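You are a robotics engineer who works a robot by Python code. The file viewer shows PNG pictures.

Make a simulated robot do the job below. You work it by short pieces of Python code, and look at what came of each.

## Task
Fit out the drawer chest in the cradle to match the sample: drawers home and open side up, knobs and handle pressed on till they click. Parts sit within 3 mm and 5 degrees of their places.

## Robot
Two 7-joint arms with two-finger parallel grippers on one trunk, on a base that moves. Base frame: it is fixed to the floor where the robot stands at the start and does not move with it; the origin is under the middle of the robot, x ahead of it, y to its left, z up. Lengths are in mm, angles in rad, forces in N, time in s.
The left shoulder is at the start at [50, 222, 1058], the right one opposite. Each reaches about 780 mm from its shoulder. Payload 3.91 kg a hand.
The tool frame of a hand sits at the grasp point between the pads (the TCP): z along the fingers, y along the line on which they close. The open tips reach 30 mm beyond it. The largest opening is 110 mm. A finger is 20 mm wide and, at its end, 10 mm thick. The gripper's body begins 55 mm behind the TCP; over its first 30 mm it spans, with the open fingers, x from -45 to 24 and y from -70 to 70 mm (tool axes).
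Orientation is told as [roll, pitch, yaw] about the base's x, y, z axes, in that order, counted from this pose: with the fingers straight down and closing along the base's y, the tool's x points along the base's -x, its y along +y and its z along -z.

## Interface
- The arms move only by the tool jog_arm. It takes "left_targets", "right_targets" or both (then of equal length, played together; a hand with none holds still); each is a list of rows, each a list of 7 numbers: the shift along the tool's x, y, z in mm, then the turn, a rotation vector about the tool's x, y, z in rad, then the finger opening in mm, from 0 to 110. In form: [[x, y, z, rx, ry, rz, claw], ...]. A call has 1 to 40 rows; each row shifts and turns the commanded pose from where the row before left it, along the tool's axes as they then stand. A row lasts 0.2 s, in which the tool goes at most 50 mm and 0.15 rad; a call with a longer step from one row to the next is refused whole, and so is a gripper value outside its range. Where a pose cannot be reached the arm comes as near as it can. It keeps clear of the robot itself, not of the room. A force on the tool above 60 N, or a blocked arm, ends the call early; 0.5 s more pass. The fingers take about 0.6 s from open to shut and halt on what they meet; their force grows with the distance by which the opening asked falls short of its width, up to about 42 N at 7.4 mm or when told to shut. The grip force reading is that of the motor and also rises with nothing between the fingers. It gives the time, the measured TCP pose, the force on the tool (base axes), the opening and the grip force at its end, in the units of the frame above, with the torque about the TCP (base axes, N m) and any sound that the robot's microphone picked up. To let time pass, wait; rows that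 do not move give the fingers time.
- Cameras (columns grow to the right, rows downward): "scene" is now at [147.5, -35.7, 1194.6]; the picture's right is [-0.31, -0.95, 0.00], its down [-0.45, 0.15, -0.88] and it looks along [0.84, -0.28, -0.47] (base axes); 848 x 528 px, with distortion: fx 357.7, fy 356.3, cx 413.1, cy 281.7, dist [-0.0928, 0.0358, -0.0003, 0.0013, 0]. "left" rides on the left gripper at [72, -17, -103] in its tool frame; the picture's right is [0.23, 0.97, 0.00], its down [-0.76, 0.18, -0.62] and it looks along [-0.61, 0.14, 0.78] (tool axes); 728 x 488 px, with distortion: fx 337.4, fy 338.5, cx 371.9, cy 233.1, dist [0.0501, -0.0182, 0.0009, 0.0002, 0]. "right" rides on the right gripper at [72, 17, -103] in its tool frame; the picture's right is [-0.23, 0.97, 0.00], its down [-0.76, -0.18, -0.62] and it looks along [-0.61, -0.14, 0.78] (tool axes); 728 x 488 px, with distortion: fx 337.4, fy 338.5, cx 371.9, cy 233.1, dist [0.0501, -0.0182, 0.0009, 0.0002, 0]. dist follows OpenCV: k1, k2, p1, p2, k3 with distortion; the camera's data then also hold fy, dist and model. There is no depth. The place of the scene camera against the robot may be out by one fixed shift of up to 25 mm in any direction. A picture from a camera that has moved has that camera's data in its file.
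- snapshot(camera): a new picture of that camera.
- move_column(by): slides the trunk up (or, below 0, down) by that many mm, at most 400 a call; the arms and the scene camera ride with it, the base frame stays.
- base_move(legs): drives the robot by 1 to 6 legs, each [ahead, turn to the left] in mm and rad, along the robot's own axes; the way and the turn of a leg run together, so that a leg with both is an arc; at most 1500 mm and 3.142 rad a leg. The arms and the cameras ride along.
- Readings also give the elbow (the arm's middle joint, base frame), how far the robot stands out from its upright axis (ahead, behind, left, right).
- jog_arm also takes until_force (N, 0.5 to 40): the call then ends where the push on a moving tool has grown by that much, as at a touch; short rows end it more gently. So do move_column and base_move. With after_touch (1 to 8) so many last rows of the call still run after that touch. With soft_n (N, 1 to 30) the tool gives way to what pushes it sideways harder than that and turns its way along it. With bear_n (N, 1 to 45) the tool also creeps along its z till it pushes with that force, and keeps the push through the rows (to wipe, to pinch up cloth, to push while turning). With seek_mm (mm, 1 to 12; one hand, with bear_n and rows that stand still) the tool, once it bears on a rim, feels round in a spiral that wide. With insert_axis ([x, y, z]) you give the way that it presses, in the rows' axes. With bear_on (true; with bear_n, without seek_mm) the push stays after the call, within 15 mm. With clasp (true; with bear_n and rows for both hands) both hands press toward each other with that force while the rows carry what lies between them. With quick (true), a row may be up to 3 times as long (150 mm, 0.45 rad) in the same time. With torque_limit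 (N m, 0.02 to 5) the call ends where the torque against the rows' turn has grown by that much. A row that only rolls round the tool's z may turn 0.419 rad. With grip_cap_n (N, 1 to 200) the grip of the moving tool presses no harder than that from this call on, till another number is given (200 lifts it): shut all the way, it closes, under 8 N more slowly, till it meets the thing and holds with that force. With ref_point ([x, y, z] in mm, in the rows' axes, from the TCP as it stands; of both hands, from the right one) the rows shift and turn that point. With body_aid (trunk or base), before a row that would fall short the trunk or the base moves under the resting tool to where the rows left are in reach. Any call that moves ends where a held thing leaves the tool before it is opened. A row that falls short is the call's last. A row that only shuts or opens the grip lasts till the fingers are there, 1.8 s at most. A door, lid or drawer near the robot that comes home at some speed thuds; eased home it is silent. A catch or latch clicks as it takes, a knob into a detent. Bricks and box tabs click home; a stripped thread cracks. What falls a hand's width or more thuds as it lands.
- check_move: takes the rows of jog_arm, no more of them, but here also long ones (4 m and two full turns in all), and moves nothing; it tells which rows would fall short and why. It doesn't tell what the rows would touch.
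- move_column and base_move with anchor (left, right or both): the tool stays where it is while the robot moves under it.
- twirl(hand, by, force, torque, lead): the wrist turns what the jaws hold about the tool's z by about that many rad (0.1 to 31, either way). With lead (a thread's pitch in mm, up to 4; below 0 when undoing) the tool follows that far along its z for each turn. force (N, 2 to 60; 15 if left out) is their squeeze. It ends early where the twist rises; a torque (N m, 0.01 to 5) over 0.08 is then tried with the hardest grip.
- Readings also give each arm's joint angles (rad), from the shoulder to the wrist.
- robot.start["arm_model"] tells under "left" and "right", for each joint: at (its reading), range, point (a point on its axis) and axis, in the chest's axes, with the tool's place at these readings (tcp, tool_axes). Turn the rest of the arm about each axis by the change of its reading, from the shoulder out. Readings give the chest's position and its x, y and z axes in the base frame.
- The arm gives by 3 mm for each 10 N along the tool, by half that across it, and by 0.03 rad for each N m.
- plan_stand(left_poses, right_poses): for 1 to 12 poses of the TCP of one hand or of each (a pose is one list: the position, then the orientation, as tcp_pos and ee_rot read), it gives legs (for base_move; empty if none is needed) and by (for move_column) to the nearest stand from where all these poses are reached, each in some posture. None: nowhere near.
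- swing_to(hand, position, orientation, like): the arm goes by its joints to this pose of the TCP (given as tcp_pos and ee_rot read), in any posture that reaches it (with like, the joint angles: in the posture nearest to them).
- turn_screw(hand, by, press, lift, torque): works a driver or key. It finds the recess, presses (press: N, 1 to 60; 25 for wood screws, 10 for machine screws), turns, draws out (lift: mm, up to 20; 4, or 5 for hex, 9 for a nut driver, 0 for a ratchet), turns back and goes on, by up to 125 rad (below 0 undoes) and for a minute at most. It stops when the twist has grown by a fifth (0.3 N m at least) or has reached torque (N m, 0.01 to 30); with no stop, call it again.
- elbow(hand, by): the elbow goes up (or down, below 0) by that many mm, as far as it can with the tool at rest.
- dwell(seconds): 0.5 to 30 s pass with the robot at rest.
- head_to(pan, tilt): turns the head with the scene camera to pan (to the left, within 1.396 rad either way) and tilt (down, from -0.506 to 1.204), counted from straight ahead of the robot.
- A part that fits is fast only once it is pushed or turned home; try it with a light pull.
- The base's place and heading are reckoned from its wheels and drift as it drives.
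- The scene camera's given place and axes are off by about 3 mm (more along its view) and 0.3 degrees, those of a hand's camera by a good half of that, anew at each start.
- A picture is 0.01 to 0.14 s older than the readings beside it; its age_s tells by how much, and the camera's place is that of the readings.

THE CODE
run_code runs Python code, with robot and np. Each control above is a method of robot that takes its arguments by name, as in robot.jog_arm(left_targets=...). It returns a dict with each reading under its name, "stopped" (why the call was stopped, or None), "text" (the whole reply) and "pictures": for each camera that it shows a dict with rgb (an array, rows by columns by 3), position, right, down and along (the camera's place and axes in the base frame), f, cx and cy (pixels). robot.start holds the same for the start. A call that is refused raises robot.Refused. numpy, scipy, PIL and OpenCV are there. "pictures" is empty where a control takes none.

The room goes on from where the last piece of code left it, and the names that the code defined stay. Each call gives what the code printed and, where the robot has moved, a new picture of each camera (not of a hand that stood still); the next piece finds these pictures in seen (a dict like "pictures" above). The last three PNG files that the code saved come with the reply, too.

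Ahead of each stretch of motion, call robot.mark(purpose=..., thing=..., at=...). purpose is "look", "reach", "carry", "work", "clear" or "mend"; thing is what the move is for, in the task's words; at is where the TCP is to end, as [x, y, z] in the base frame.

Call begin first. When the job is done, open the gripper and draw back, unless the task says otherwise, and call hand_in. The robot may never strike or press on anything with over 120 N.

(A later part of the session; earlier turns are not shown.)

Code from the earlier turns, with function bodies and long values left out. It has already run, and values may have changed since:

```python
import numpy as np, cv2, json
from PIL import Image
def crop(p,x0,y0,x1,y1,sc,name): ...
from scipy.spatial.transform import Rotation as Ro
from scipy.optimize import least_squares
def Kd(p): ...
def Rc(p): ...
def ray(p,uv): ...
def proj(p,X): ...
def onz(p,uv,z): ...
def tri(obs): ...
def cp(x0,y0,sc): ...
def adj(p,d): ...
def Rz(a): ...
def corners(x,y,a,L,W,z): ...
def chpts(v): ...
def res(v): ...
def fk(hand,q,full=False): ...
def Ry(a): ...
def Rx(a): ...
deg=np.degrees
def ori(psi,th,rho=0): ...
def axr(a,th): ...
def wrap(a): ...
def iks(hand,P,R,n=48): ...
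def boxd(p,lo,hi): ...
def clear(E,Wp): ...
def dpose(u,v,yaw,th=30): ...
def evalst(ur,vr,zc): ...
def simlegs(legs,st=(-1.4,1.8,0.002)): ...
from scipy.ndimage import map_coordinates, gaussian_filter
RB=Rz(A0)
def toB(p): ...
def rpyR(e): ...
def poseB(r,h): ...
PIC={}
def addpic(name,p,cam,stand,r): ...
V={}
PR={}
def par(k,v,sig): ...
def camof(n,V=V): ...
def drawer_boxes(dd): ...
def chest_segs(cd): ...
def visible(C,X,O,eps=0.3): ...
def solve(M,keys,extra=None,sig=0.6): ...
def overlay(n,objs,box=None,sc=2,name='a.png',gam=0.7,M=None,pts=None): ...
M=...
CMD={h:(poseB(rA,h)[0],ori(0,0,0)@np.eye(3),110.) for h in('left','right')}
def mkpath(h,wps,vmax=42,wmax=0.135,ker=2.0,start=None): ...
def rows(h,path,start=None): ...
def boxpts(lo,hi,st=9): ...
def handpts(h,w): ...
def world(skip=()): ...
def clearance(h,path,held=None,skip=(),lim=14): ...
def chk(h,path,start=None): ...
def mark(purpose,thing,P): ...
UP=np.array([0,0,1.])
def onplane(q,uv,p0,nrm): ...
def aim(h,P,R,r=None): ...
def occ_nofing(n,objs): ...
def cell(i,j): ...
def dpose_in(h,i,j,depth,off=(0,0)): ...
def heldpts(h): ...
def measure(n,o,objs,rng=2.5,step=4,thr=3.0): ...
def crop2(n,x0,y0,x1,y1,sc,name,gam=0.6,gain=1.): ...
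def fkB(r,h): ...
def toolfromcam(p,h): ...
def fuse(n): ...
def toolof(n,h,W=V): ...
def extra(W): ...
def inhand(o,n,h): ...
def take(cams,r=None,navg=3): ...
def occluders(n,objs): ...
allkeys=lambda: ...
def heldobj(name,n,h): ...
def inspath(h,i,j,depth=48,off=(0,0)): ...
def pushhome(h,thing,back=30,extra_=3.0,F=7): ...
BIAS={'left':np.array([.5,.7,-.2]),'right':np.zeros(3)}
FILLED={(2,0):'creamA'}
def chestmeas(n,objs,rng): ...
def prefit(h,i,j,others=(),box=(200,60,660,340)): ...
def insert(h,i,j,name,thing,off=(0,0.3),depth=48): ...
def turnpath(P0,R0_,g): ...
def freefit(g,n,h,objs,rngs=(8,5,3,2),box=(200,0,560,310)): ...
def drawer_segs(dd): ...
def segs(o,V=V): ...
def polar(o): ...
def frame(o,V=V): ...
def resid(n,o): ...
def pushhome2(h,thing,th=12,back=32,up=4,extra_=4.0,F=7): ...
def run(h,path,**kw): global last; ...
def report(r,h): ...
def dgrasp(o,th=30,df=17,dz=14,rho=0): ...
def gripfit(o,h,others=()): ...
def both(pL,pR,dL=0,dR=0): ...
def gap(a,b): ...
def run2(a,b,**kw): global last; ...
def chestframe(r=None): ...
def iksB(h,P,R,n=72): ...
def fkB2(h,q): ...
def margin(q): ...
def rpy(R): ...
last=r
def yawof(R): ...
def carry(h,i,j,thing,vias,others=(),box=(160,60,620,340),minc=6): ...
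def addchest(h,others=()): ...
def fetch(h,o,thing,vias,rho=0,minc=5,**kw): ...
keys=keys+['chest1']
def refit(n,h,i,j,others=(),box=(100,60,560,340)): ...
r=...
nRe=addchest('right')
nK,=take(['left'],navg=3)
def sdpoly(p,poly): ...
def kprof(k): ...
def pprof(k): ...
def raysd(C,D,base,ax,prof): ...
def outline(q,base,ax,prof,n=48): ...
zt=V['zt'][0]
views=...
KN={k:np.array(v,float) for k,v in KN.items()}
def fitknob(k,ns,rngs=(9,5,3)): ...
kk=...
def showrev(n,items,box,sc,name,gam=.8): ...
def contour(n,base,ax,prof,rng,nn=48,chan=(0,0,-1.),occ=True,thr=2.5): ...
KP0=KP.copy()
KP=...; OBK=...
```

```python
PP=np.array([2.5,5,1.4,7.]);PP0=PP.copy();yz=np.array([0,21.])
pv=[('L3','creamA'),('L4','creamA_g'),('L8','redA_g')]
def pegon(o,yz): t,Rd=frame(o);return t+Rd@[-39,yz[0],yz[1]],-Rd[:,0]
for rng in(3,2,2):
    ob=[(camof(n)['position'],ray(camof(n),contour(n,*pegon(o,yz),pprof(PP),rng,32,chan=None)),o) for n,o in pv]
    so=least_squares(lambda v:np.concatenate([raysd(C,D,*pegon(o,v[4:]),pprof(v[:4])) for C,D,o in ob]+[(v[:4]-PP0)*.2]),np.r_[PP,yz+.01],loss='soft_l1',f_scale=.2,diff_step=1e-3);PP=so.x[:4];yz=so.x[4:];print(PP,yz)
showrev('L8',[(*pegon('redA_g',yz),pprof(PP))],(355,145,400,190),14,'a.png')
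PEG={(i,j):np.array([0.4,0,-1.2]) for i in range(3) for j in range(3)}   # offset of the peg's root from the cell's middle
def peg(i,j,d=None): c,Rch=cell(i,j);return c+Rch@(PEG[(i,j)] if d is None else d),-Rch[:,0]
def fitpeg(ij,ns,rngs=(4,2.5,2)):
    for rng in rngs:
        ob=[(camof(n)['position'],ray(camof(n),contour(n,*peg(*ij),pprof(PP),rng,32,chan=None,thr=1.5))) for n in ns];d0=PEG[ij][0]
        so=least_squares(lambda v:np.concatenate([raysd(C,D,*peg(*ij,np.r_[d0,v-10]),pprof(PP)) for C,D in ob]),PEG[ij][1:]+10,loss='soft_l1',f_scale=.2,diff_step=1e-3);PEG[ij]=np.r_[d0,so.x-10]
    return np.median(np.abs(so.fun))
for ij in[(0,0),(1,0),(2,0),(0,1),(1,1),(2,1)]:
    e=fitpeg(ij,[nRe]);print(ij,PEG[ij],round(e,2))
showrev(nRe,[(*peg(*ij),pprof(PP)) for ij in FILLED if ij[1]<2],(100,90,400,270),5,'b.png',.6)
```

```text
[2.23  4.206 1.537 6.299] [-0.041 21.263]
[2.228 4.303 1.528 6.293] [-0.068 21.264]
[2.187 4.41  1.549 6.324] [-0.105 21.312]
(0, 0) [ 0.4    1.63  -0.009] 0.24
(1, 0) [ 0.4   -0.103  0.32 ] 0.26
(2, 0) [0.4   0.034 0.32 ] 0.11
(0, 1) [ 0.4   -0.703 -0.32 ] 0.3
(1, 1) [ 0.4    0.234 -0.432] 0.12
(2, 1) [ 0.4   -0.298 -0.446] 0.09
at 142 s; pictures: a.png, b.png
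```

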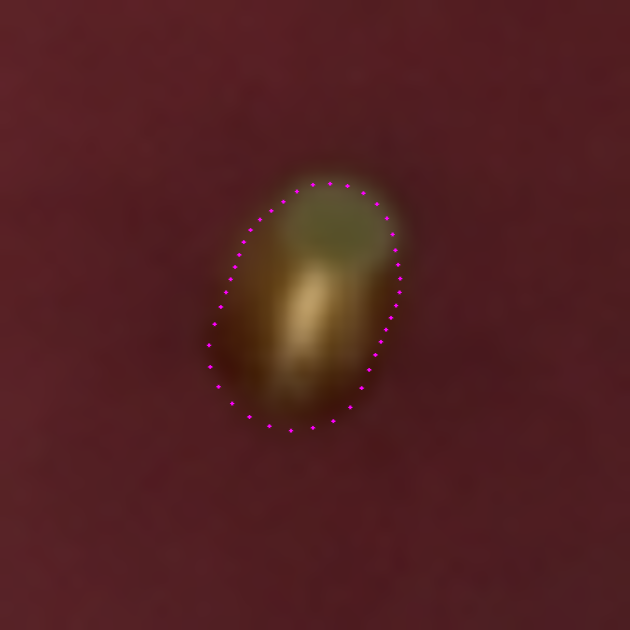

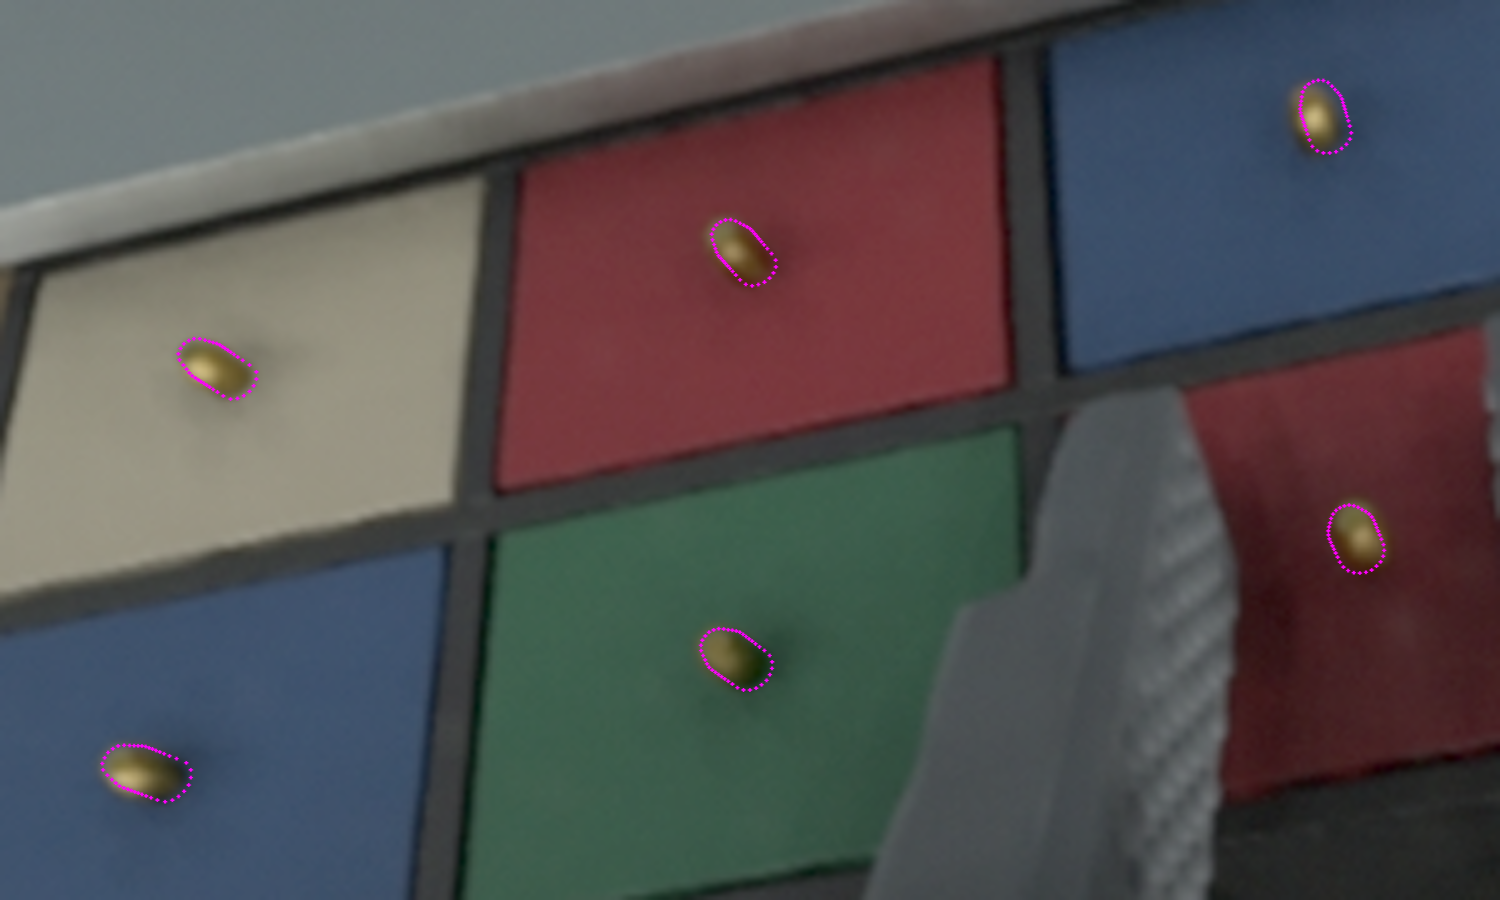

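```python
par('fr',[1.0,0]*9,[1.0,.7]*9);par('frz',[0.],.3)
_frame=frame;_segs=segs;_polar=polar;_occ=occluders
def frontc(i,j,W=V):
    t,R=_frame('chest',W);Wd,H,D,tt=W['cdim'];k=3*i+j
    return t+R@[W['fr'][2*k],(1-i)*(Wd-tt)/3+W['fr'][2*k+1],tt+j*(H-tt)/3+21+W['frz'][0]],R
def segs(o,V=V):
    if o!='fronts': return _segs(o,V)
    S=[]
    for i in range(3):
        for j in range(3):
            c,R=frontc(i,j,V);S.append(np.array([[[0,-28,21],[0,28,21]],[[0,-28,-21],[0,-28,21]],[[0,28,-21],[0,28,21]],[[0,-28,-21],[0,28,-21]]])@R.T+c)
    return np.concatenate(S)
def polar(o): return np.zeros((36,3)) if o=='fronts' else _polar(o)
KNOBS_ON={}
def occluders(n,objs):
    O=_occ(n,[o for o in objs if o not in('fronts','knob')])
    t,R=_frame('chest');W,H,D,tt=V['cdim']
    if 'fronts' in objs:
        for i in range(4): y=-W/2+i*(W-tt)/3;z=i*(H-tt)/3;O+=[(t,R,[-.3,y-.3,0],[D,y+tt+.3,H]),(t,R,[-.3,-W/2,z-.3],[D,W/2,z+tt+.3])]
        O+=[(t,R,[-5,-W/2,-75],[D,W/2,0])]
    if 'fronts' in objs or 'chest' in objs:
        for (i,j) in KNOBS_ON: O+=[(*frontc(i,j),[-22,-10,-10],[0,10,10])]
    if 'knob' in objs: O+=[(*toolof(n,PIC[n]['cam']),[-12,-11,12],[12,11,41])]
    return O
def frontmeas(n,rng,more=()):
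    m=measure(n,'fronts',['fronts']+list(more),rng,step=3);good=[4*(3*i+j)+k for (i,j) in FILLED for k in range(4)]
    return m[np.isin(m[:,0],good)]
keys=keys+['fr','frz']
hist={'R22':5,'R25':6,'R28':7,nRe:8};order=[(2,0),(1,0),(1,2),(2,2),(2,1),(0,0),(1,1),(0,1)];F0=dict(FILLED)
for rng in(2.5,2):
    for n,c in hist.items():
        FILLED={ij:F0[ij] for ij in order[:c]};M[(n,'fronts')]=frontmeas(n,rng)
    FILLED=F0;sd,rms=solve(M,['right','left','chest','cdim','ctilt','zt','fr','frz']+['n_'+n for n in hist],extra)
print(V['fr'].reshape(3,3,2),V['frz'],V['chest'],V['cdim'],V['ctilt'])
def peg(i,j): c,R=frontc(i,j);return c,-R[:,0]
overlay(nRe,['fronts'],(40,50,480,340),3.5,name='a.png',gam=.6,pts=[peg(*ij)[0]+6.3*peg(*ij)[1] for ij in FILLED if ij[1]<2])
for n in hist:e=resid(n,'fronts');print(n,len(e),np.median(np.abs(e)))
```

```text
[[[ 0.549  0.294]
  [ 0.016 -0.257]
  [ 1.     0.   ]]

 [[ 0.449 -0.844]
  [ 0.145 -0.208]
  [-0.487  0.349]]

 [[ 0.354 -0.524]
  [ 0.337 -0.656]
  [-0.218  0.566]]] [0.888] [724.876 -94.712  -0.006 890.61 ] [189.279 148.363  83.505   3.917] [ 0.005 -0.001]
R22 157 0.4074387355272841
R25 132 0.3961795619359857
R28 236 0.24588025282333859
R31 314 0.22199680684330142
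at 142 s; pictures: a.png
```

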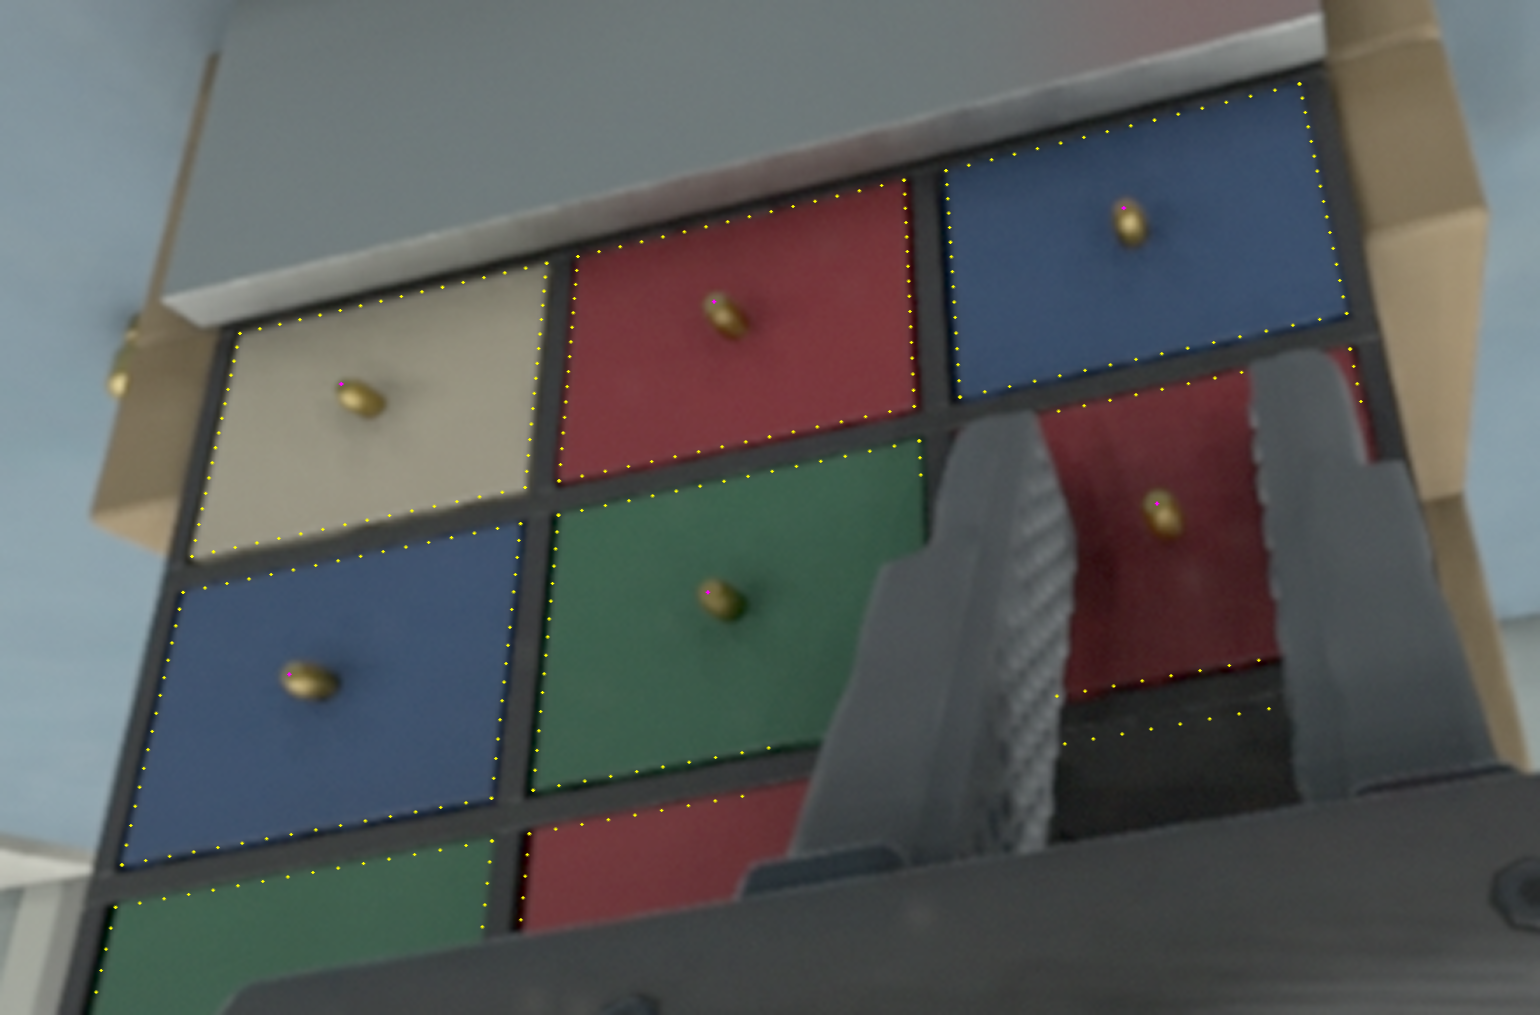

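```python
zt=V['zt'][0];KZ=37.
def kgrasp(k,R): return np.r_[KN[k],zt+KZ-30]-30*R[:,2] if abs(R[2,2])>.999 else np.r_[KN[k],zt+15]-21*R[:,2]
BIAS['left']=np.array([.3,1.4,-.7]);BIAS['right']=np.array([1.,1.,-.4])
RL=ori(0,0,180);PL=kgrasp('k6',RL)-BIAS['left']
pL=mkpath('left',[(PL+[0,0,25],RL,34,28),(PL,RL,32,16)])+[(PL,RL,8.)]
P0,R0_,g=CMD['right'];RR=ori(0,0,0);PRk=kgrasp('k1',RR)-BIAS['right']
pR=mkpath('right',[(P0+[-40,0,0],R0_,28,28),(PRk+[0,0,55],RR,34)])
a,b=both(pL,pR,max(0,len(pR)-len(pL)),0);print(clearance('left',pL[:-1]),clearance('right',pR))
t=robot.check_move(left_targets=rows('left',a),right_targets=rows('right',b))['text'];print(t);assert 'every row' in t
mark('reach','knob',PL);r=run2(a,b)
```

```text
{('fing', 'k6'): (4.6, 5), ('fing', 'table'): (7.7, 5), ('fing', 'k7'): (12.6, 5)} {('fing', 'chest'): (3.5, 0)}
every row is in reach
left t 145.1 P [547.2, 390.6, 856.9] err [1.0, 0.8, -2.0] rot [-0.23, 0.4, -0.09] F [-0.4, 0.6, 2.2] T [0.03, 0.03, -0.02] w 16.5 37.2 q [1.76, 1.54, -2.25, 1.88, -1.72, 1.11, 0.37] elb [305.0, 469.0, 1176.0]
right t 145.1 P [513.8, -269.0, 913.3] err [2.7, 0.0, -0.3] rot [0.4, -0.11, 0.0] F [-0.2, -0.1, 0.0] T [0.02, 0.01, 0.03] w 33.9 0.0 q [1.7, 1.09, -2.08, 2.39, -1.83, 1.25, -1.81] elb [428.0, -529.0, 1197.0]
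at 145 s; pictures: scene, right, left
```

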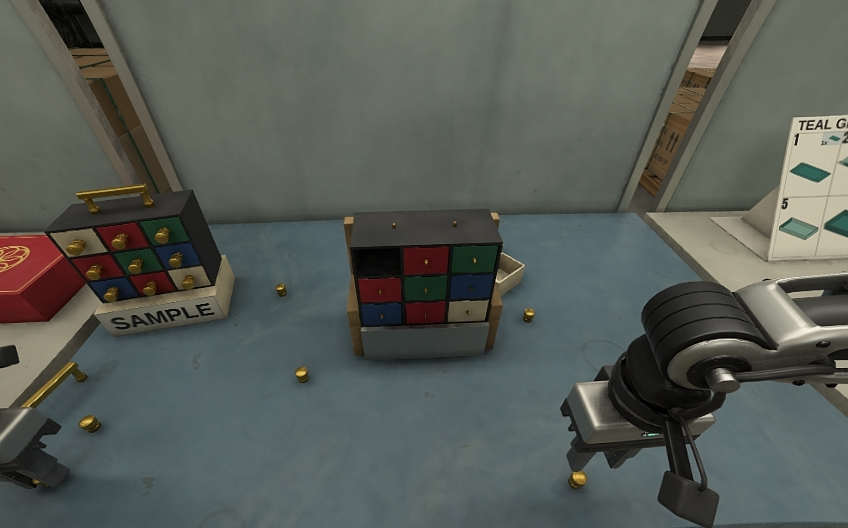

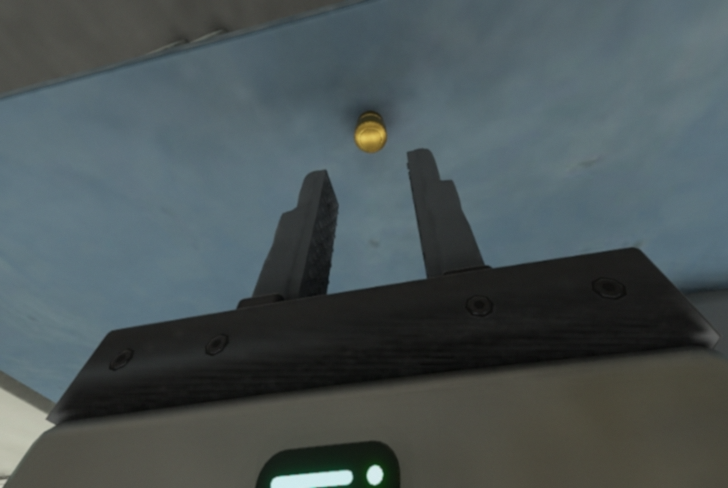

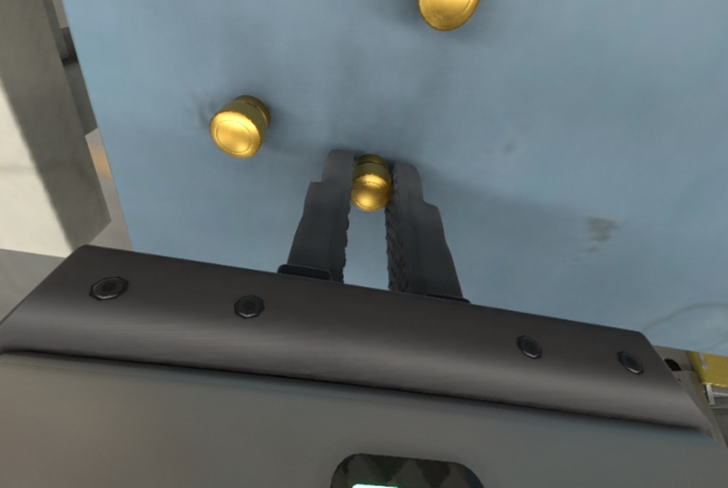

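```python
KH={}
def knobfit(k,h,name='a.png'):
    n,=take([h],navg=2);Pm,Rm=toolof(n,h);y=Rm[:,1];c=np.r_[KN[k],zt];c=c-((c+[0,0,15]-Pm)@y)*y;v=c[:2].copy();q=camof(n)
    for rng in(6,3,2.5):
        U=contour(n,np.r_[v,zt],UP,kprof(KP),rng,72);D=ray(q,U)
        so=least_squares(lambda w:np.r_[raysd(q['position'],D,np.r_[w,zt],UP,kprof(KP)),((np.r_[w,zt+15]-Pm)@y)*.7],v,loss='soft_l1',f_scale=.25,diff_step=2e-5);v=so.x
    b=np.r_[v,zt];KH[h]=(Rm.T@(b-Pm),Rm.T@UP);print(n,len(U),'knob foot in hand',KH[h][0],'axis',KH[h][1],'res',np.median(np.abs(so.fun)))
    u=proj(q,b+[0,0,10]).astype(int);showrev(n,[(b,UP,kprof(KP))],(u[0]-45,u[1]-45,u[0]+45,u[1]+45),8,name);del KN[k];return n
knobfit('k6','left')
def minrot(a,b):
    c=np.cross(a,b);s_=np.linalg.norm(c);return np.eye(3) if s_<1e-9 else Ro.from_rotvec(c/s_*np.arctan2(s_,a@b)).as_matrix()
def kpose(h,i,j,stand,Rnom):
    b,ax=peg(i,j);ax=np.r_[ax[:2],0];ax/=np.linalg.norm(ax);p,a=KH[h];R=minrot(Rnom@a,ax)@Rnom;return b+ax*stand-R@p,R
def kheld(h): p,a=KH[h];return (boxpts([-8,-8,0],[8,8,21],5)@minrot(UP,a).T+p,18)
P0,R0_,g=CMD['left'];P,R=kpose('left',2,0,36,ori(0,90,180));P=P-BIAS['left']
path=mkpath('left',[(P0+[0,0,42],R0_,g,25),(P+[-40,130,25],ori(0,72,180),g),(P+[-28,0,0],R,g),(P,R,g,18)])
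print(P,len(path),clearance('left',path,kheld('left'),lim=30));print(chk('left',path+[(P+[40,0,0],R,g)])['text'])
for t in iksB('left',P,R,24):
    if t[0][1]<2 and t[0][5]>0: print(np.round(t[0],2),np.round(t[1]),round(clear(t[1],t[2])))
```

```text
L33 35 knob foot in hand [ 0.105  0.004 36.165] axis [-0.007  0.003 -1.   ] res 0.1294104465855881
[ 652.531 -157.834  917.33 ] 19 {('fing', 'table'): (14.1, 0), ('fing', 'k7'): (22.0, 0), ('held', 'table'): (7.8, 0), ('body', 'other hand'): (0.0, 15), ('wrist', 'other hand'): (0.0, 16), ('fing', 'other hand'): (27.0, 16), ('cam', 'other hand'): (33.7, 17)}
left hand would fall short: row 10 (row 10: joint 3, 4, 5 at its end (1 is at the shoulder); short by 39.0 mm and 0.122 rad; another posture of the arm reaches the last pose; with body_aid the robot looks for a place from which the rows are in reach)
[-0.03 -0.3  -0.88  1.47  1.46  0.87  1.42] [281.  68. 906.] 53
[ 0.11 -0.2  -1.04  1.47  1.65  1.05  1.42] [320.  95. 901.] 52
[ 0.27 -0.12 -1.21  1.47  1.83  1.23  1.45] [363. 115. 906.] 52
[ 0.44 -0.08 -1.39  1.47  2.01  1.39  1.51] [406. 127. 921.] 54
[ 0.61 -0.06 -1.58  1.47  2.19  1.55  1.6 ] [447. 131. 944.] 54
[ 0.79 -0.08 -1.76  1.47  2.39  1.68  1.72] [483. 126. 975.] 54
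[ 0.95 -0.13 -1.94  1.47  2.6   1.79  1.87] [ 512.  113. 1011.] 54
[ 1.11 -0.21 -2.11  1.47  2.84  1.86  2.03] [ 530.   92. 1049.] 54
at 145 s; pictures: scene, a.png
```

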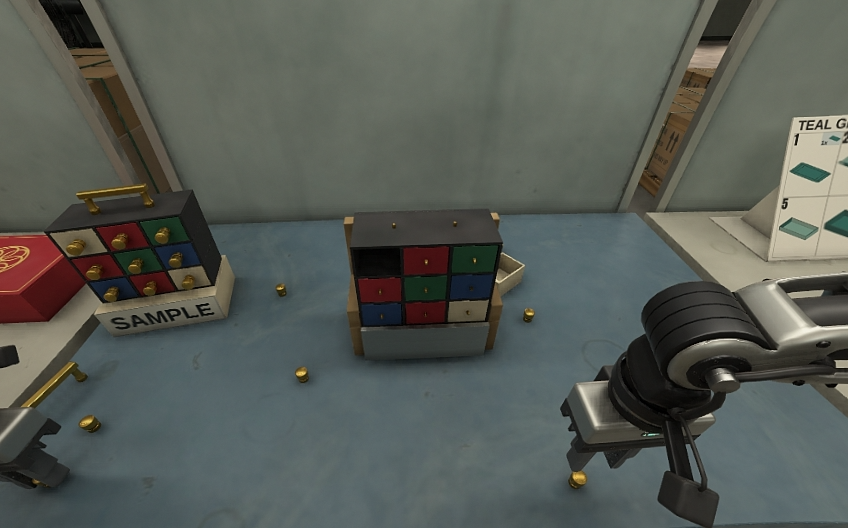

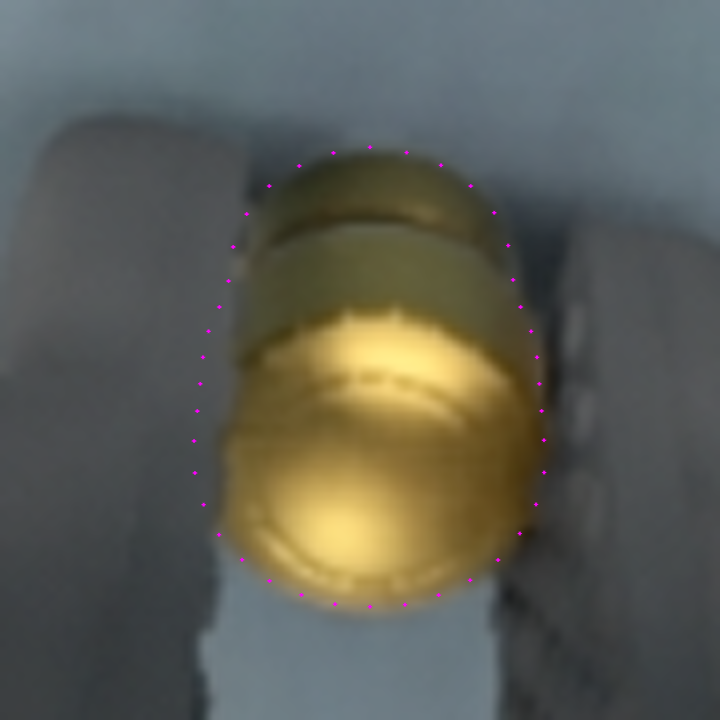

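```python
def swingeval(h,q0,q1,w=17.,held=None,skip=()):
    F=[fkB2(h,q0+a_*(q1-q0)) for a_ in np.linspace(0,1,25)];pp=np.array([f[0] for f in F]);d=(pp[-1]-pp[0]);d/=np.linalg.norm(d);w_=pp-pp[0]
    dev=np.linalg.norm(w_-np.outer(w_@d,d),axis=1).max()
    return dict(dev=round(dev),sink=round(min(pp[0,2],pp[-1,2])-pp[:,2].min()),arm=round(min(clear(f[2][3],f[2][5]) for f in F))),clearance(h,[(f[0],f[1],w) for f in F],held,skip,lim=45),F
P0,R0_,g=CMD['left'];Pl=P0+[0,-15,75]
q0=min(iksB('left',Pl,R0_,144),key=lambda t:np.abs(t[0]-last['left_joint angles']).sum())[0];print(q0)
P,R=kpose('left',0,0,36,ori(0,90,180));Ps=P+[-35,10,12]
for t in iksB('left',Ps,R,36):
    if t[0][1]<2 and t[0][5]<0 and margin(t[0])>.1:
        e,cl,F=swingeval('left',q0,t[0],held=kheld('left'));print(np.round(t[0],2),np.round(t[1]),e,cl)
```

```text
[ 1.98   1.642 -2.18   2.028 -1.686  1.404  0.405]
[-0.5  -0.28 -0.5   1.98 -1.81 -0.32 -1.8 ] [158.  79. 929.] {'dev': 129, 'sink': 61, 'arm': 68} {('fing', 'table'): (15.0, 8), ('held', 'table'): (10.3, 8), ('fing', 'k3'): (42.6, 7), ('body', 'k3'): (44.9, 9), ('fing', 'other hand'): (0.0, 15), ('held', 'other hand'): (0.0, 15), ('body', 'other hand'): (20.9, 19)}
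[-0.42 -0.16 -0.59  1.98 -1.66 -0.47 -1.86] [173. 113. 913.] {'dev': 112, 'sink': 57, 'arm': 68} {('fing', 'table'): (19.0, 8), ('held', 'table'): (14.6, 8), ('body', 'k3'): (44.7, 10), ('fing', 'other hand'): (0.0, 16), ('held', 'other hand'): (0.0, 16), ('body', 'other hand'): (32.7, 19)}
[-0.33 -0.04 -0.68  1.98 -1.56 -0.61 -1.87] [194. 146. 901.] {'dev': 94, 'sink': 53, 'arm': 68} {('fing', 'table'): (23.4, 8), ('held', 'table'): (19.2, 8), ('fing', 'k3'): (40.1, 8), ('body', 'k3'): (43.1, 10), ('fing', 'other hand'): (13.7, 17), ('held', 'other hand'): (15.5, 16), ('body', 'other hand'): (45.7, 19)}
[-0.24  0.07 -0.78  1.98 -1.47 -0.76 -1.86] [221. 176. 894.] {'dev': 77, 'sink': 48, 'arm': 68} {('fing', 'table'): (28.2, 8), ('held', 'table'): (24.0, 8), ('fing', 'k3'): (35.3, 8), ('held', 'k3'): (42.3, 8), ('fing', 'other hand'): (36.5, 17), ('held', 'other hand'): (40.6, 16), ('body', 'other hand'): (58.1, 20)}
[-0.13  0.16 -0.89  1.98 -1.4  -0.91 -1.83] [251. 204. 891.] {'dev': 62, 'sink': 43, 'arm': 67} {('held', 'table'): (29.4, 8), ('fing', 'table'): (33.4, 8), ('fing', 'k3'): (32.7, 8), ('held', 'k3'): (36.8, 8), ('body', 'k3'): (44.8, 11)}
[-0.01  0.25 -1.01  1.98 -1.33 -1.05 -1.8 ] [284. 227. 894.] {'dev': 58, 'sink': 37, 'arm': 65} {('fing', 'table'): (39.0, 8), ('held', 'table'): (35.1, 8), ('fing', 'k3'): (30.6, 9), ('held', 'k3'): (34.7, 9)}
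[ 0.12  0.32 -1.15  1.98 -1.26 -1.2  -1.75] [320. 246. 901.] {'dev': 59, 'sink': 31, 'arm': 63} {('held', 'table'): (41.3, 8), ('fing', 'table'): (44.9, 8), ('fing', 'k3'): (29.2, 9), ('held', 'k3'): (32.4, 9)}
[ 0.26  0.37 -1.29  1.98 -1.18 -1.33 -1.7 ] [357. 259. 913.] {'dev': 61, 'sink': 25, 'arm': 62} {('held', 'k3'): (34.9, 9), ('fing', 'k3'): (32.0, 9)}
[ 0.41  0.39 -1.45  1.98 -1.1  -1.47 -1.64] [393. 266. 929.] {'dev': 63, 'sink': 20, 'arm': 62} {('fing', 'k3'): (38.2, 9), ('held', 'k3'): (38.8, 9), ('fing', 'chest'): (41.6, 18), ('held', 'chest'): (43.0, 19)}
[ 0.57  0.4  -1.61  1.98 -1.01 -1.6  -1.56] [429. 268. 949.] {'dev': 65, 'sink': 15, 'arm': 63} {('held', 'k3'): (43.5, 9), ('fing', 'chest'): (30.9, 17), ('held', 'chest'): (32.7, 18)}
[ 0.72  0.38 -1.77  1.98 -0.91 -1.72 -1.48] [462. 263. 972.] {'dev': 68, 'sink': 11, 'arm': 64} {('held', 'chest'): (22.2, 17), ('fing', 'chest'): (20.6, 15)}
[ 0.87  0.35 -1.92  1.98 -0.8  -1.83 -1.38] [493. 253. 997.] {'dev': 71, 'sink': 8, 'arm': 64} {('fing', 'chest'): (11.1, 15), ('held', 'chest'): (13.1, 16)}
at 145 s; pictures: none, as the robot has not moved
```

```python
def swing(h,P,R,like):
    global last
    r=robot.swing_to(hand=h,position=[float(v) for v in RB@P],orientation=rpy(R),like=[float(v) for v in like]);last=r;CMD[h]=(np.array(P),R,CMD[h][2]);report(r,h);return r
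Ps=P+[-32,3,8]
q1=min([t for t in iksB('left',Ps,R,72) if t[0][1]<2 and t[0][5]<0],key=lambda t:abs(t[0][0]-0.42))[0];e,cl,F=swingeval('left',q0,q1,held=kheld('left'));print(q1,e,cl)
assert all(v[0]>25 for v in cl.values())
mark('carry','knob',P+[36,0,0])
r=run('left',mkpath('left',[(Pl,R0_,g,35)],ker=1.5))
r=swing('left',Ps,R,q1)
BIAS['left']=np.zeros(3)
r=run('left',mkpath('left',[(P+[-20,0,0],R,g,18),(P,R,g,14)],ker=1.5))
```

```text
[ 0.423  0.37  -1.455  1.95  -1.096 -1.47  -1.627] {'dev': 65, 'sink': 16, 'arm': 58} {('fing', 'k3'): (37.1, 9), ('held', 'k3'): (36.3, 9), ('fing', 'chest'): (37.1, 18), ('held', 'chest'): (38.6, 19)}
left t 146.3 P [543.3, 377.4, 934.3] err [-2.9, 2.6, 0.4] rot [-0.34, 0.17, -0.03] F [-0.9, 0.2, -1.1] T [0.01, -0.01, -0.01] w 16.5 37.1 q [1.86, 1.64, -2.07, 2.02, -1.68, 1.39, 0.39] elb [277.0, 470.0, 1177.0]
Traceback (most recent call last):
  File "code68", line 10, in <module>
    r=swing('left',Ps,R,q1)
  File "code68", line 4, in swing
    r=robot.swing_to(hand=h,position=[float(v) for v in RB@P],orientation=rpy(R),like=[float(v) for v in like]);last=r;CMD[h]=(np.array(P),R,CMD[h][2]);report(r,h);return r
Refused: it found no way there; nothing moved
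at 146 s; pictures: scene, left
```

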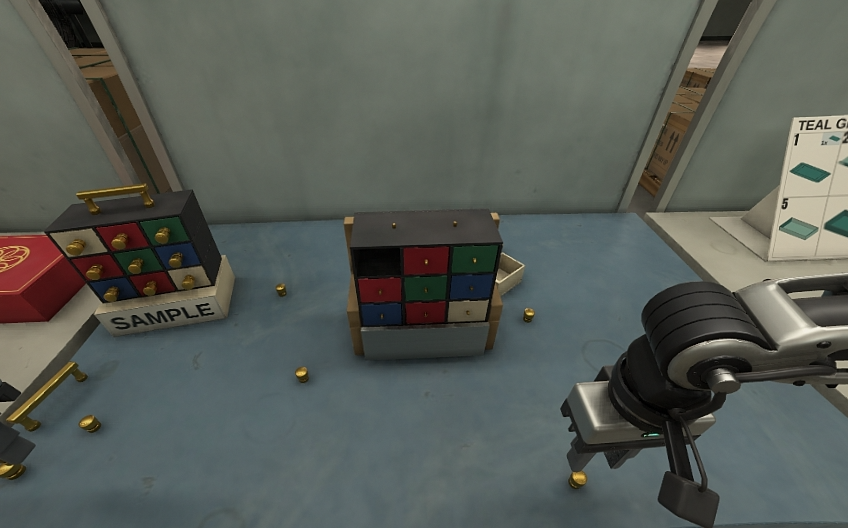

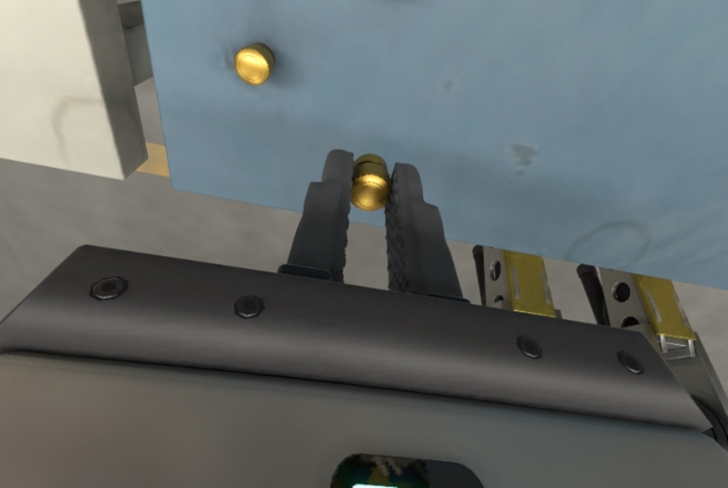

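```python
Pm,Rm=poseB(last,'left');print(Pm,CMD['left'][0])
for dP in([-32,3,8],[0,0,0],[-15,60,40],[-32,3,60],[0,150,60]):
    Pt=P+dP;print(dP,chk('left',[(Pt,R,g)])['text'])
    print('   ',robot.plan_stand(left_poses=[[*map(float,RB@Pt),*rpy(R)]])['text'])
print(rpy(R),deg(Ro.from_matrix(RB.T@rpyR(rpy(R))@R.T).magnitude()))
```

```text
[543.342 377.404 934.3  ] [546.209 374.791 933.912]
[-32, 3, 8] left hand would fall short: row 1 (row 1: joint 4 at its end (1 is at the shoulder); short by 234.0 mm and 0.89 rad; another posture of the arm reaches the last pose; with body_aid the robot looks for a place from which the rows are in reach)
    legs: []
by: 0.0
[0, 0, 0] left hand would fall short: row 1 (row 1: joint 5 at its end (1 is at the shoulder); short by 222.0 mm and 0.838 rad; another posture of the arm reaches the last pose; with body_aid the robot looks for a place from which the rows are in reach)
    legs: []
by: 0.0
[-15, 60, 40] left hand would fall short: row 1 (row 1: joint 4, 5 at its end (1 is at the shoulder); short by 185.0 mm and 0.82 rad; another posture of the arm reaches the last pose; with body_aid the robot looks for a place from which the rows are in reach)
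    legs: []
by: 0.0
[-32, 3, 60] left hand would fall short: row 1 (row 1: joint 4 at its end (1 is at the shoulder); short by 262.0 mm and 0.995 rad; another posture of the arm reaches the last pose; with body_aid the robot looks for a place from which the rows are in reach)
    legs: []
by: 0.0
[0, 150, 60] left hand would fall short: row 1 (row 1: joint 4, 5 at its end (1 is at the shoulder); short by 117.0 mm and 0.646 rad; another posture of the arm reaches the last pose; with body_aid the robot looks for a place from which the rows are in reach)
    legs: []
by: 0.0
[-0.0013728260512337886, 1.5641427824802254, 2.834916893705558] 2.0620108812316836e-14
at 146 s; pictures: scene
```

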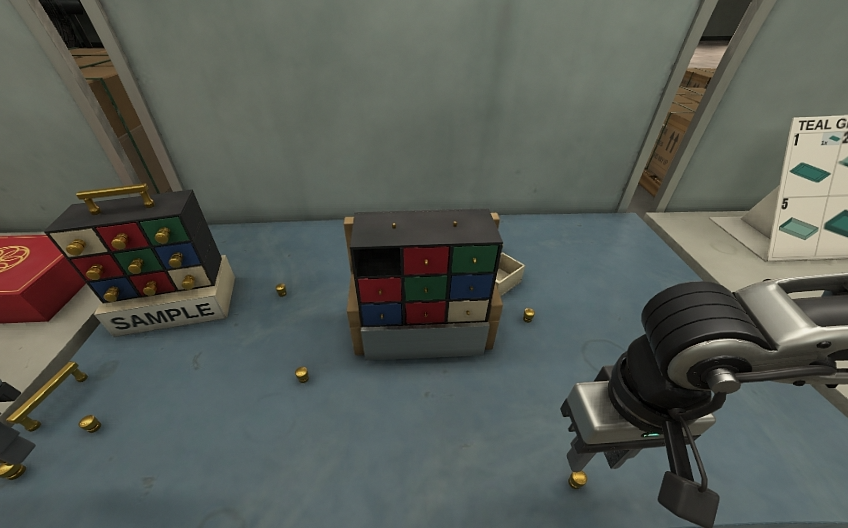

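```python
q0=np.array(last['left_joint angles']);done=False
for Ps,th,q1t in[(np.array([620,40,975.]),85,.6),(np.array([620,110,1010.]),80,.7),(np.array([630,190,1020.]),75,.7)]:
    Rs=ori(0,th,180)
    q1=min([t for t in iksB('left',Ps,Rs,72) if t[0][1]<2 and t[0][5]<0 and margin(t[0])>.15],key=lambda t:abs(t[0][0]-q1t))[0];e,cl,F=swingeval('left',q0,q1,held=kheld('left'));print(Ps,q1,e,cl)
    if any(v[0]<30 for v in cl.values()) or e['arm']<50: continue
    try: r=swing('left',Ps,Rs,q1);done=True;break
    except robot.Refused as ex: print(ex)
```

```text
[620.  40. 975.] [ 0.581  0.624 -1.486  2.284 -0.85  -1.577 -1.682] {'dev': 45, 'sink': 9, 'arm': 116} {('fing', 'chest'): (43.8, 19), ('held', 'chest'): (43.5, 19)}
it found no way there; nothing moved
Traceback (most recent call last):
  File "code70", line 5, in <module>
    q1=min([t for t in iksB('left',Ps,Rs,72) if t[0][1]<2 and t[0][5]<0 and margin(t[0])>.15],key=lambda t:abs(t[0][0]-q1t))[0];e,cl,F=swingeval('left',q0,q1,held=kheld('left'));print(Ps,q1,e,cl)
       ~~~^^^^^^^^^^^^^^^^^^^^^^^^^^^^^^^^^^^^^^^^^^^^^^^^^^^^^^^^^^^^^^^^^^^^^^^^^^^^^^^^^^^^^^^^^^^^^^^^^^^^^^^^^^^^^^^^^^
ValueError: min() iterable argument is empty
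at 146 s; pictures: scene
```

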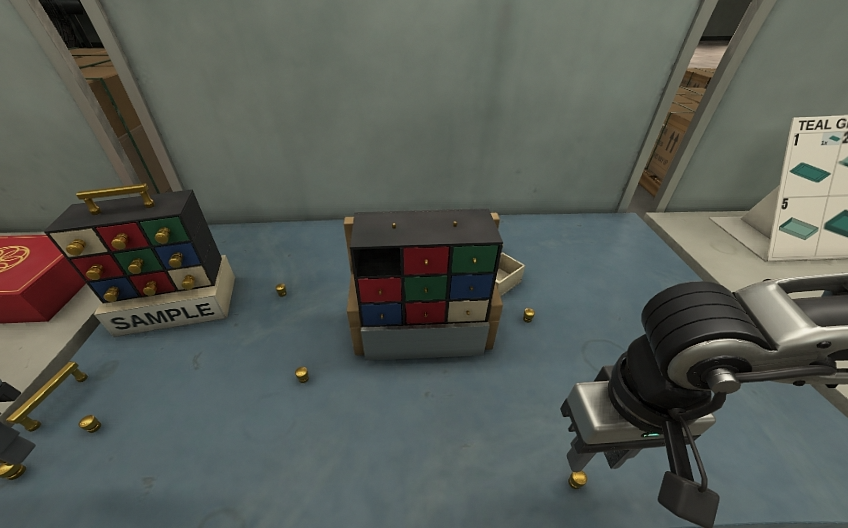

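```python
def jointwps(h,q0,q1,g,n=10,Pend=None,Rend=None):
    F=[fkB2(h,q0+a_*(q1-q0))[:2] for a_ in np.linspace(0,1,n+1)]
    d0=CMD[h][0]-F[0][0];d1=np.zeros(3) if Pend is None else Pend-F[-1][0]
    return [(F[k][0]+d0*(1-k/n)+d1*k/n,F[k][1] if k<n or Rend is None else Rend,g) for k in range(1,n+1)]
for dP,q1t in(([-25,0,10],.42),([-25,0,10],.25),([-25,10,30],.55)):
    Ps=P+dP
    q1=min([t for t in iksB('left',Ps,R,72) if t[0][1]<2 and t[0][5]<0],key=lambda t:abs(t[0][0]-q1t))[0]
    path=mkpath('left',jointwps('left',q0,q1,g,10,Ps,R)+[(P,R,g,14)])
    print(len(path),clearance('left',path,kheld('left'),lim=40),chk('left',path+[(P+[40,0,0],R,g)])['text'])
```

```text
27 {('held', 'k3'): (38.6, 9), ('fing', 'k3'): (39.4, 10), ('fing', 'chest'): (30.7, 17), ('held', 'chest'): (32.0, 18)} every row is in reach
28 {('held', 'k3'): (34.0, 10), ('fing', 'k3'): (31.7, 10), ('held', 'chest'): (32.7, 27), ('fing', 'chest'): (38.8, 27)} every row is in reach
27 {('fing', 'chest'): (27.3, 16), ('held', 'chest'): (28.4, 17)} every row is in reach
at 146 s; pictures: scene
```

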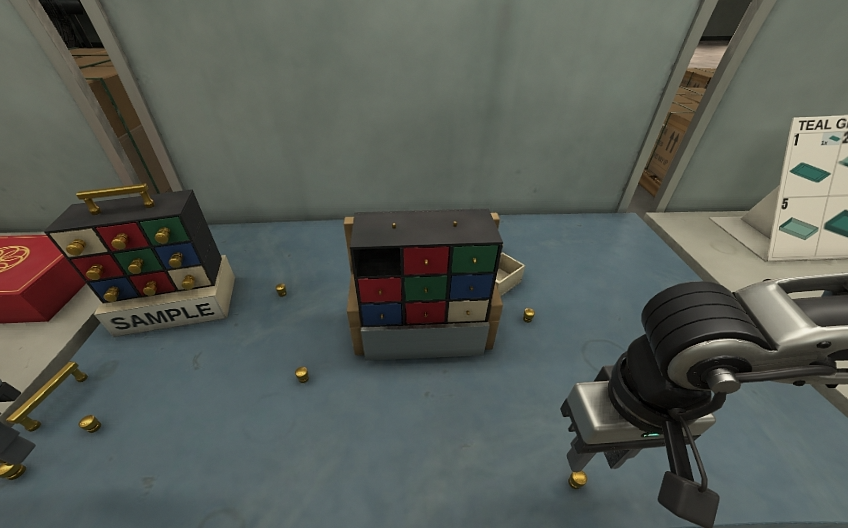

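```python
Ps=P+[-25,0,8]
q1=min([t for t in iksB('left',Ps,R,72) if t[0][1]<2 and t[0][5]<0],key=lambda t:abs(t[0][0]-.38))[0]
off=np.array([1.,-1.5,0])
path=mkpath('left',jointwps('left',q0,q1,g,10,Ps+off,R)+[(P+off,R,g,12)])
t=chk('left',path+[(P+[40,0,0],R,g)])['text'];assert 'every row' in t
r=run('left',path)
```

```text
left t 152.1 P [653.8, -32.0, 916.1] err [-1.0, 1.6, -0.4] rot [-0.38, 0.11, -0.0] F [-1.2, -0.4, 0.1] T [0.01, 0.02, -0.02] w 16.5 37.8 q [0.56, 0.36, -1.52, 1.85, -0.99, -1.48, -1.52] elb [430.0, 256.0, 947.0]
at 152 s; pictures: scene, left
```

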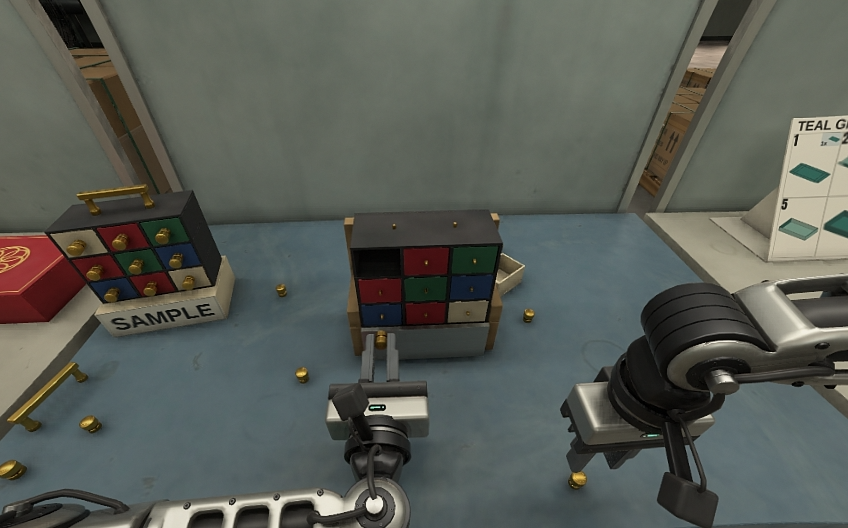

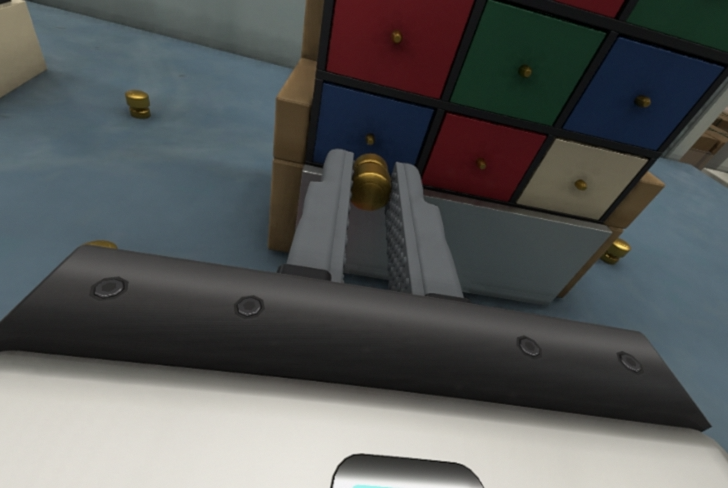

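```python
def pegfit(h,i,j,box=(280,0,728,250),show=True):
    n,=take([h],navg=3);PR['n_'+n]=(np.zeros(6),np.array([1.,1.2,.8,.0015,.0015,.0015]))
    for rng in(5,3,2):
        M[(n,'fronts')]=frontmeas(n,rng,['knob']);M[(n,'chest')]=chestmeas(n,['chest','knob'],min(rng,3))
        solve({k:m for k,m in M.items() if k[0]==n},['n_'+n])
    sd,rms=solve({k:m for k,m in M.items() if k[0]==n or k[1]=='fronts'},['n_'+n,'fr'])
    Pm,Rm=toolof(n,h);p,a=KH[h];b,ax=peg(i,j);_,Rch=cell(i,j);e=Rch.T@(Pm+Rm@p-b)
    print(n,len(M[(n,'fronts')]),'res',np.median(np.abs(resid(n,'fronts'))),'n',V['n_'+n],'sd',sd['n_'+n][:3],'\n foot rel. peg root',e,'axis',deg(Rch.T@Rm@a)[1:])
    if show:
        kn=outline(camof(n),Pm+Rm@p,Rm@a,kprof(KP),24)[0];q=camof(n);pts=q['position']+ray(q,kn)*130
        overlay(n,['fronts'],box,3.5,name='a.png',gam=.65,pts=np.vstack([pts]+[peg(*ij)[0]+6.3*peg(*ij)[1] for ij in FILLED if ij not in KNOBS_ON]))
    return e
e=pegfit('left',0,0)
```

```text
L34 315 res 0.22124923991736564 n [-0.332  0.847 -0.218 -0.001  0.    -0.001] sd [0.232 0.23  0.252] 
 foot rel. peg root [-35.923   0.531  -0.441] axis [ 0.211 -0.202]
at 152 s; pictures: a.png
```

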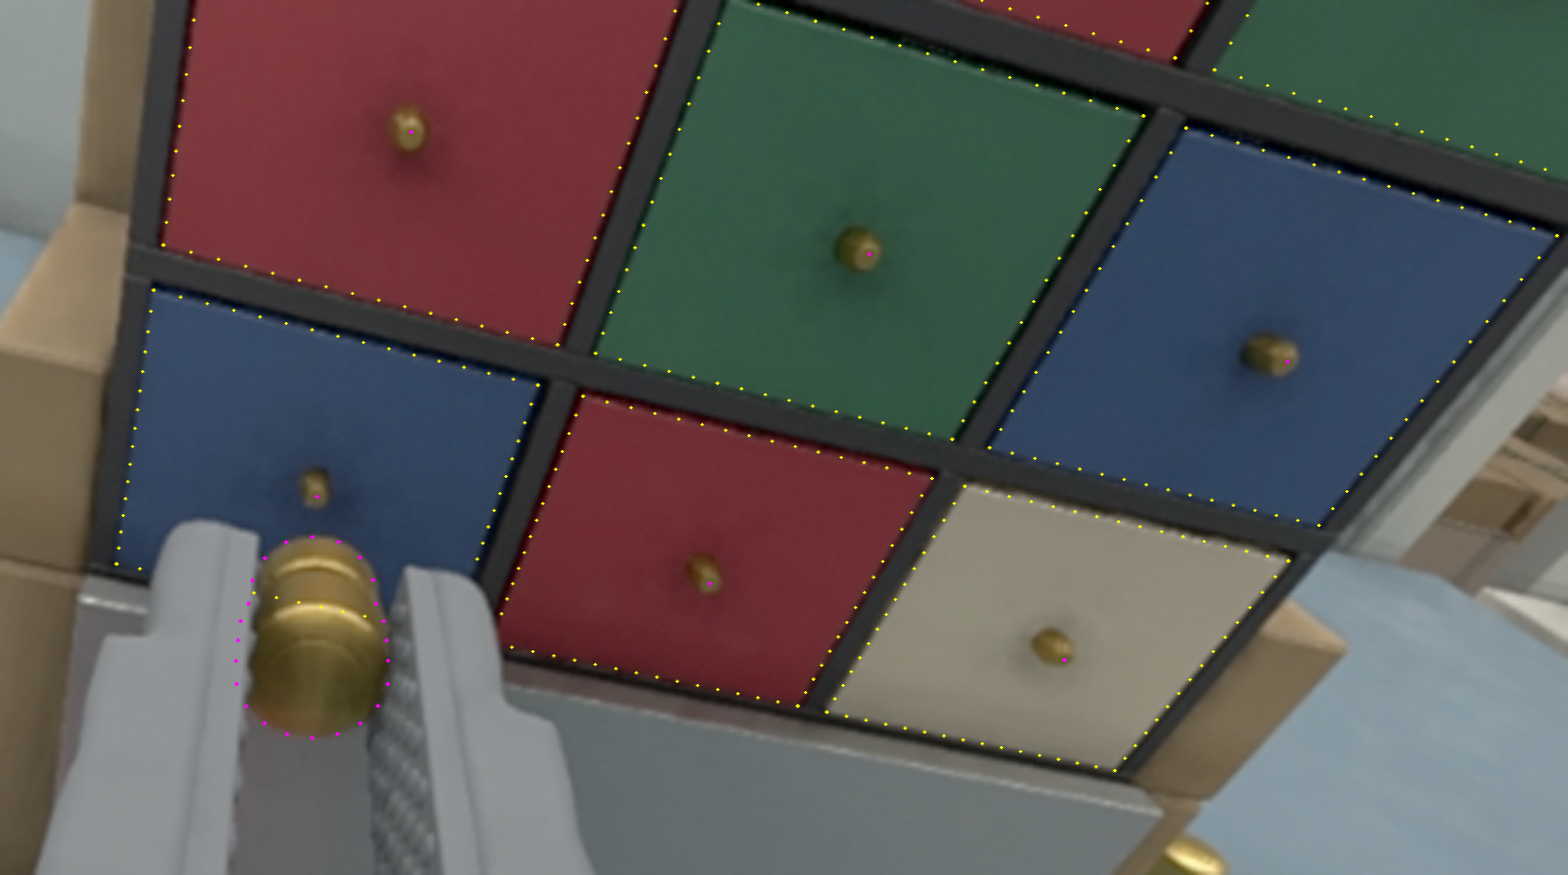

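```python
def footrel(h,i,j,r=None):
    Pm,Rm=poseB(r or last,h);return cell(i,j)[1].T@(Pm+Rm@KH[h][0]-peg(i,j)[0])
def onto(h,i,j,e,F=6,end=2.0):
    P0,R0_,g=CMD[h];ax=-peg(i,j)[1];ax=np.r_[ax[:2],0];ax/=np.linalg.norm(ax);Rch=cell(i,j)[1]
    P1=P0-Rch[:,1]*e[1]-UP*e[2];ds=list(np.linspace(e[0],-9,7)[1:])+list(np.arange(-7.5,end+.1,1.5))
    r=run(h,[(P1+ax*(d-e[0]),R0_,g) for d in ds],until_force=F);print('foot',footrel(h,i,j));return r
mark('work','knob',CMD['left'][0]+[36,0,0])
print('before',footrel('left',0,0));r=onto('left',0,0,e)
```

```text
before [-36.036   0.046  -0.624]
left t 155.0 P [688.8, -31.8, 916.0] err [-3.4, 2.5, -0.9] rot [-0.44, 0.28, -0.12] F [-3.8, 0.2, -1.0] T [-0.03, 0.12, 0.14] w 16.5 37.3 q [0.61, 0.34, -1.48, 1.76, -0.93, -1.4, -1.5] elb [440.0, 250.0, 952.0]
    heard: snap
foot [-0.982  0.42  -0.644]
at 155 s; pictures: scene, left
```

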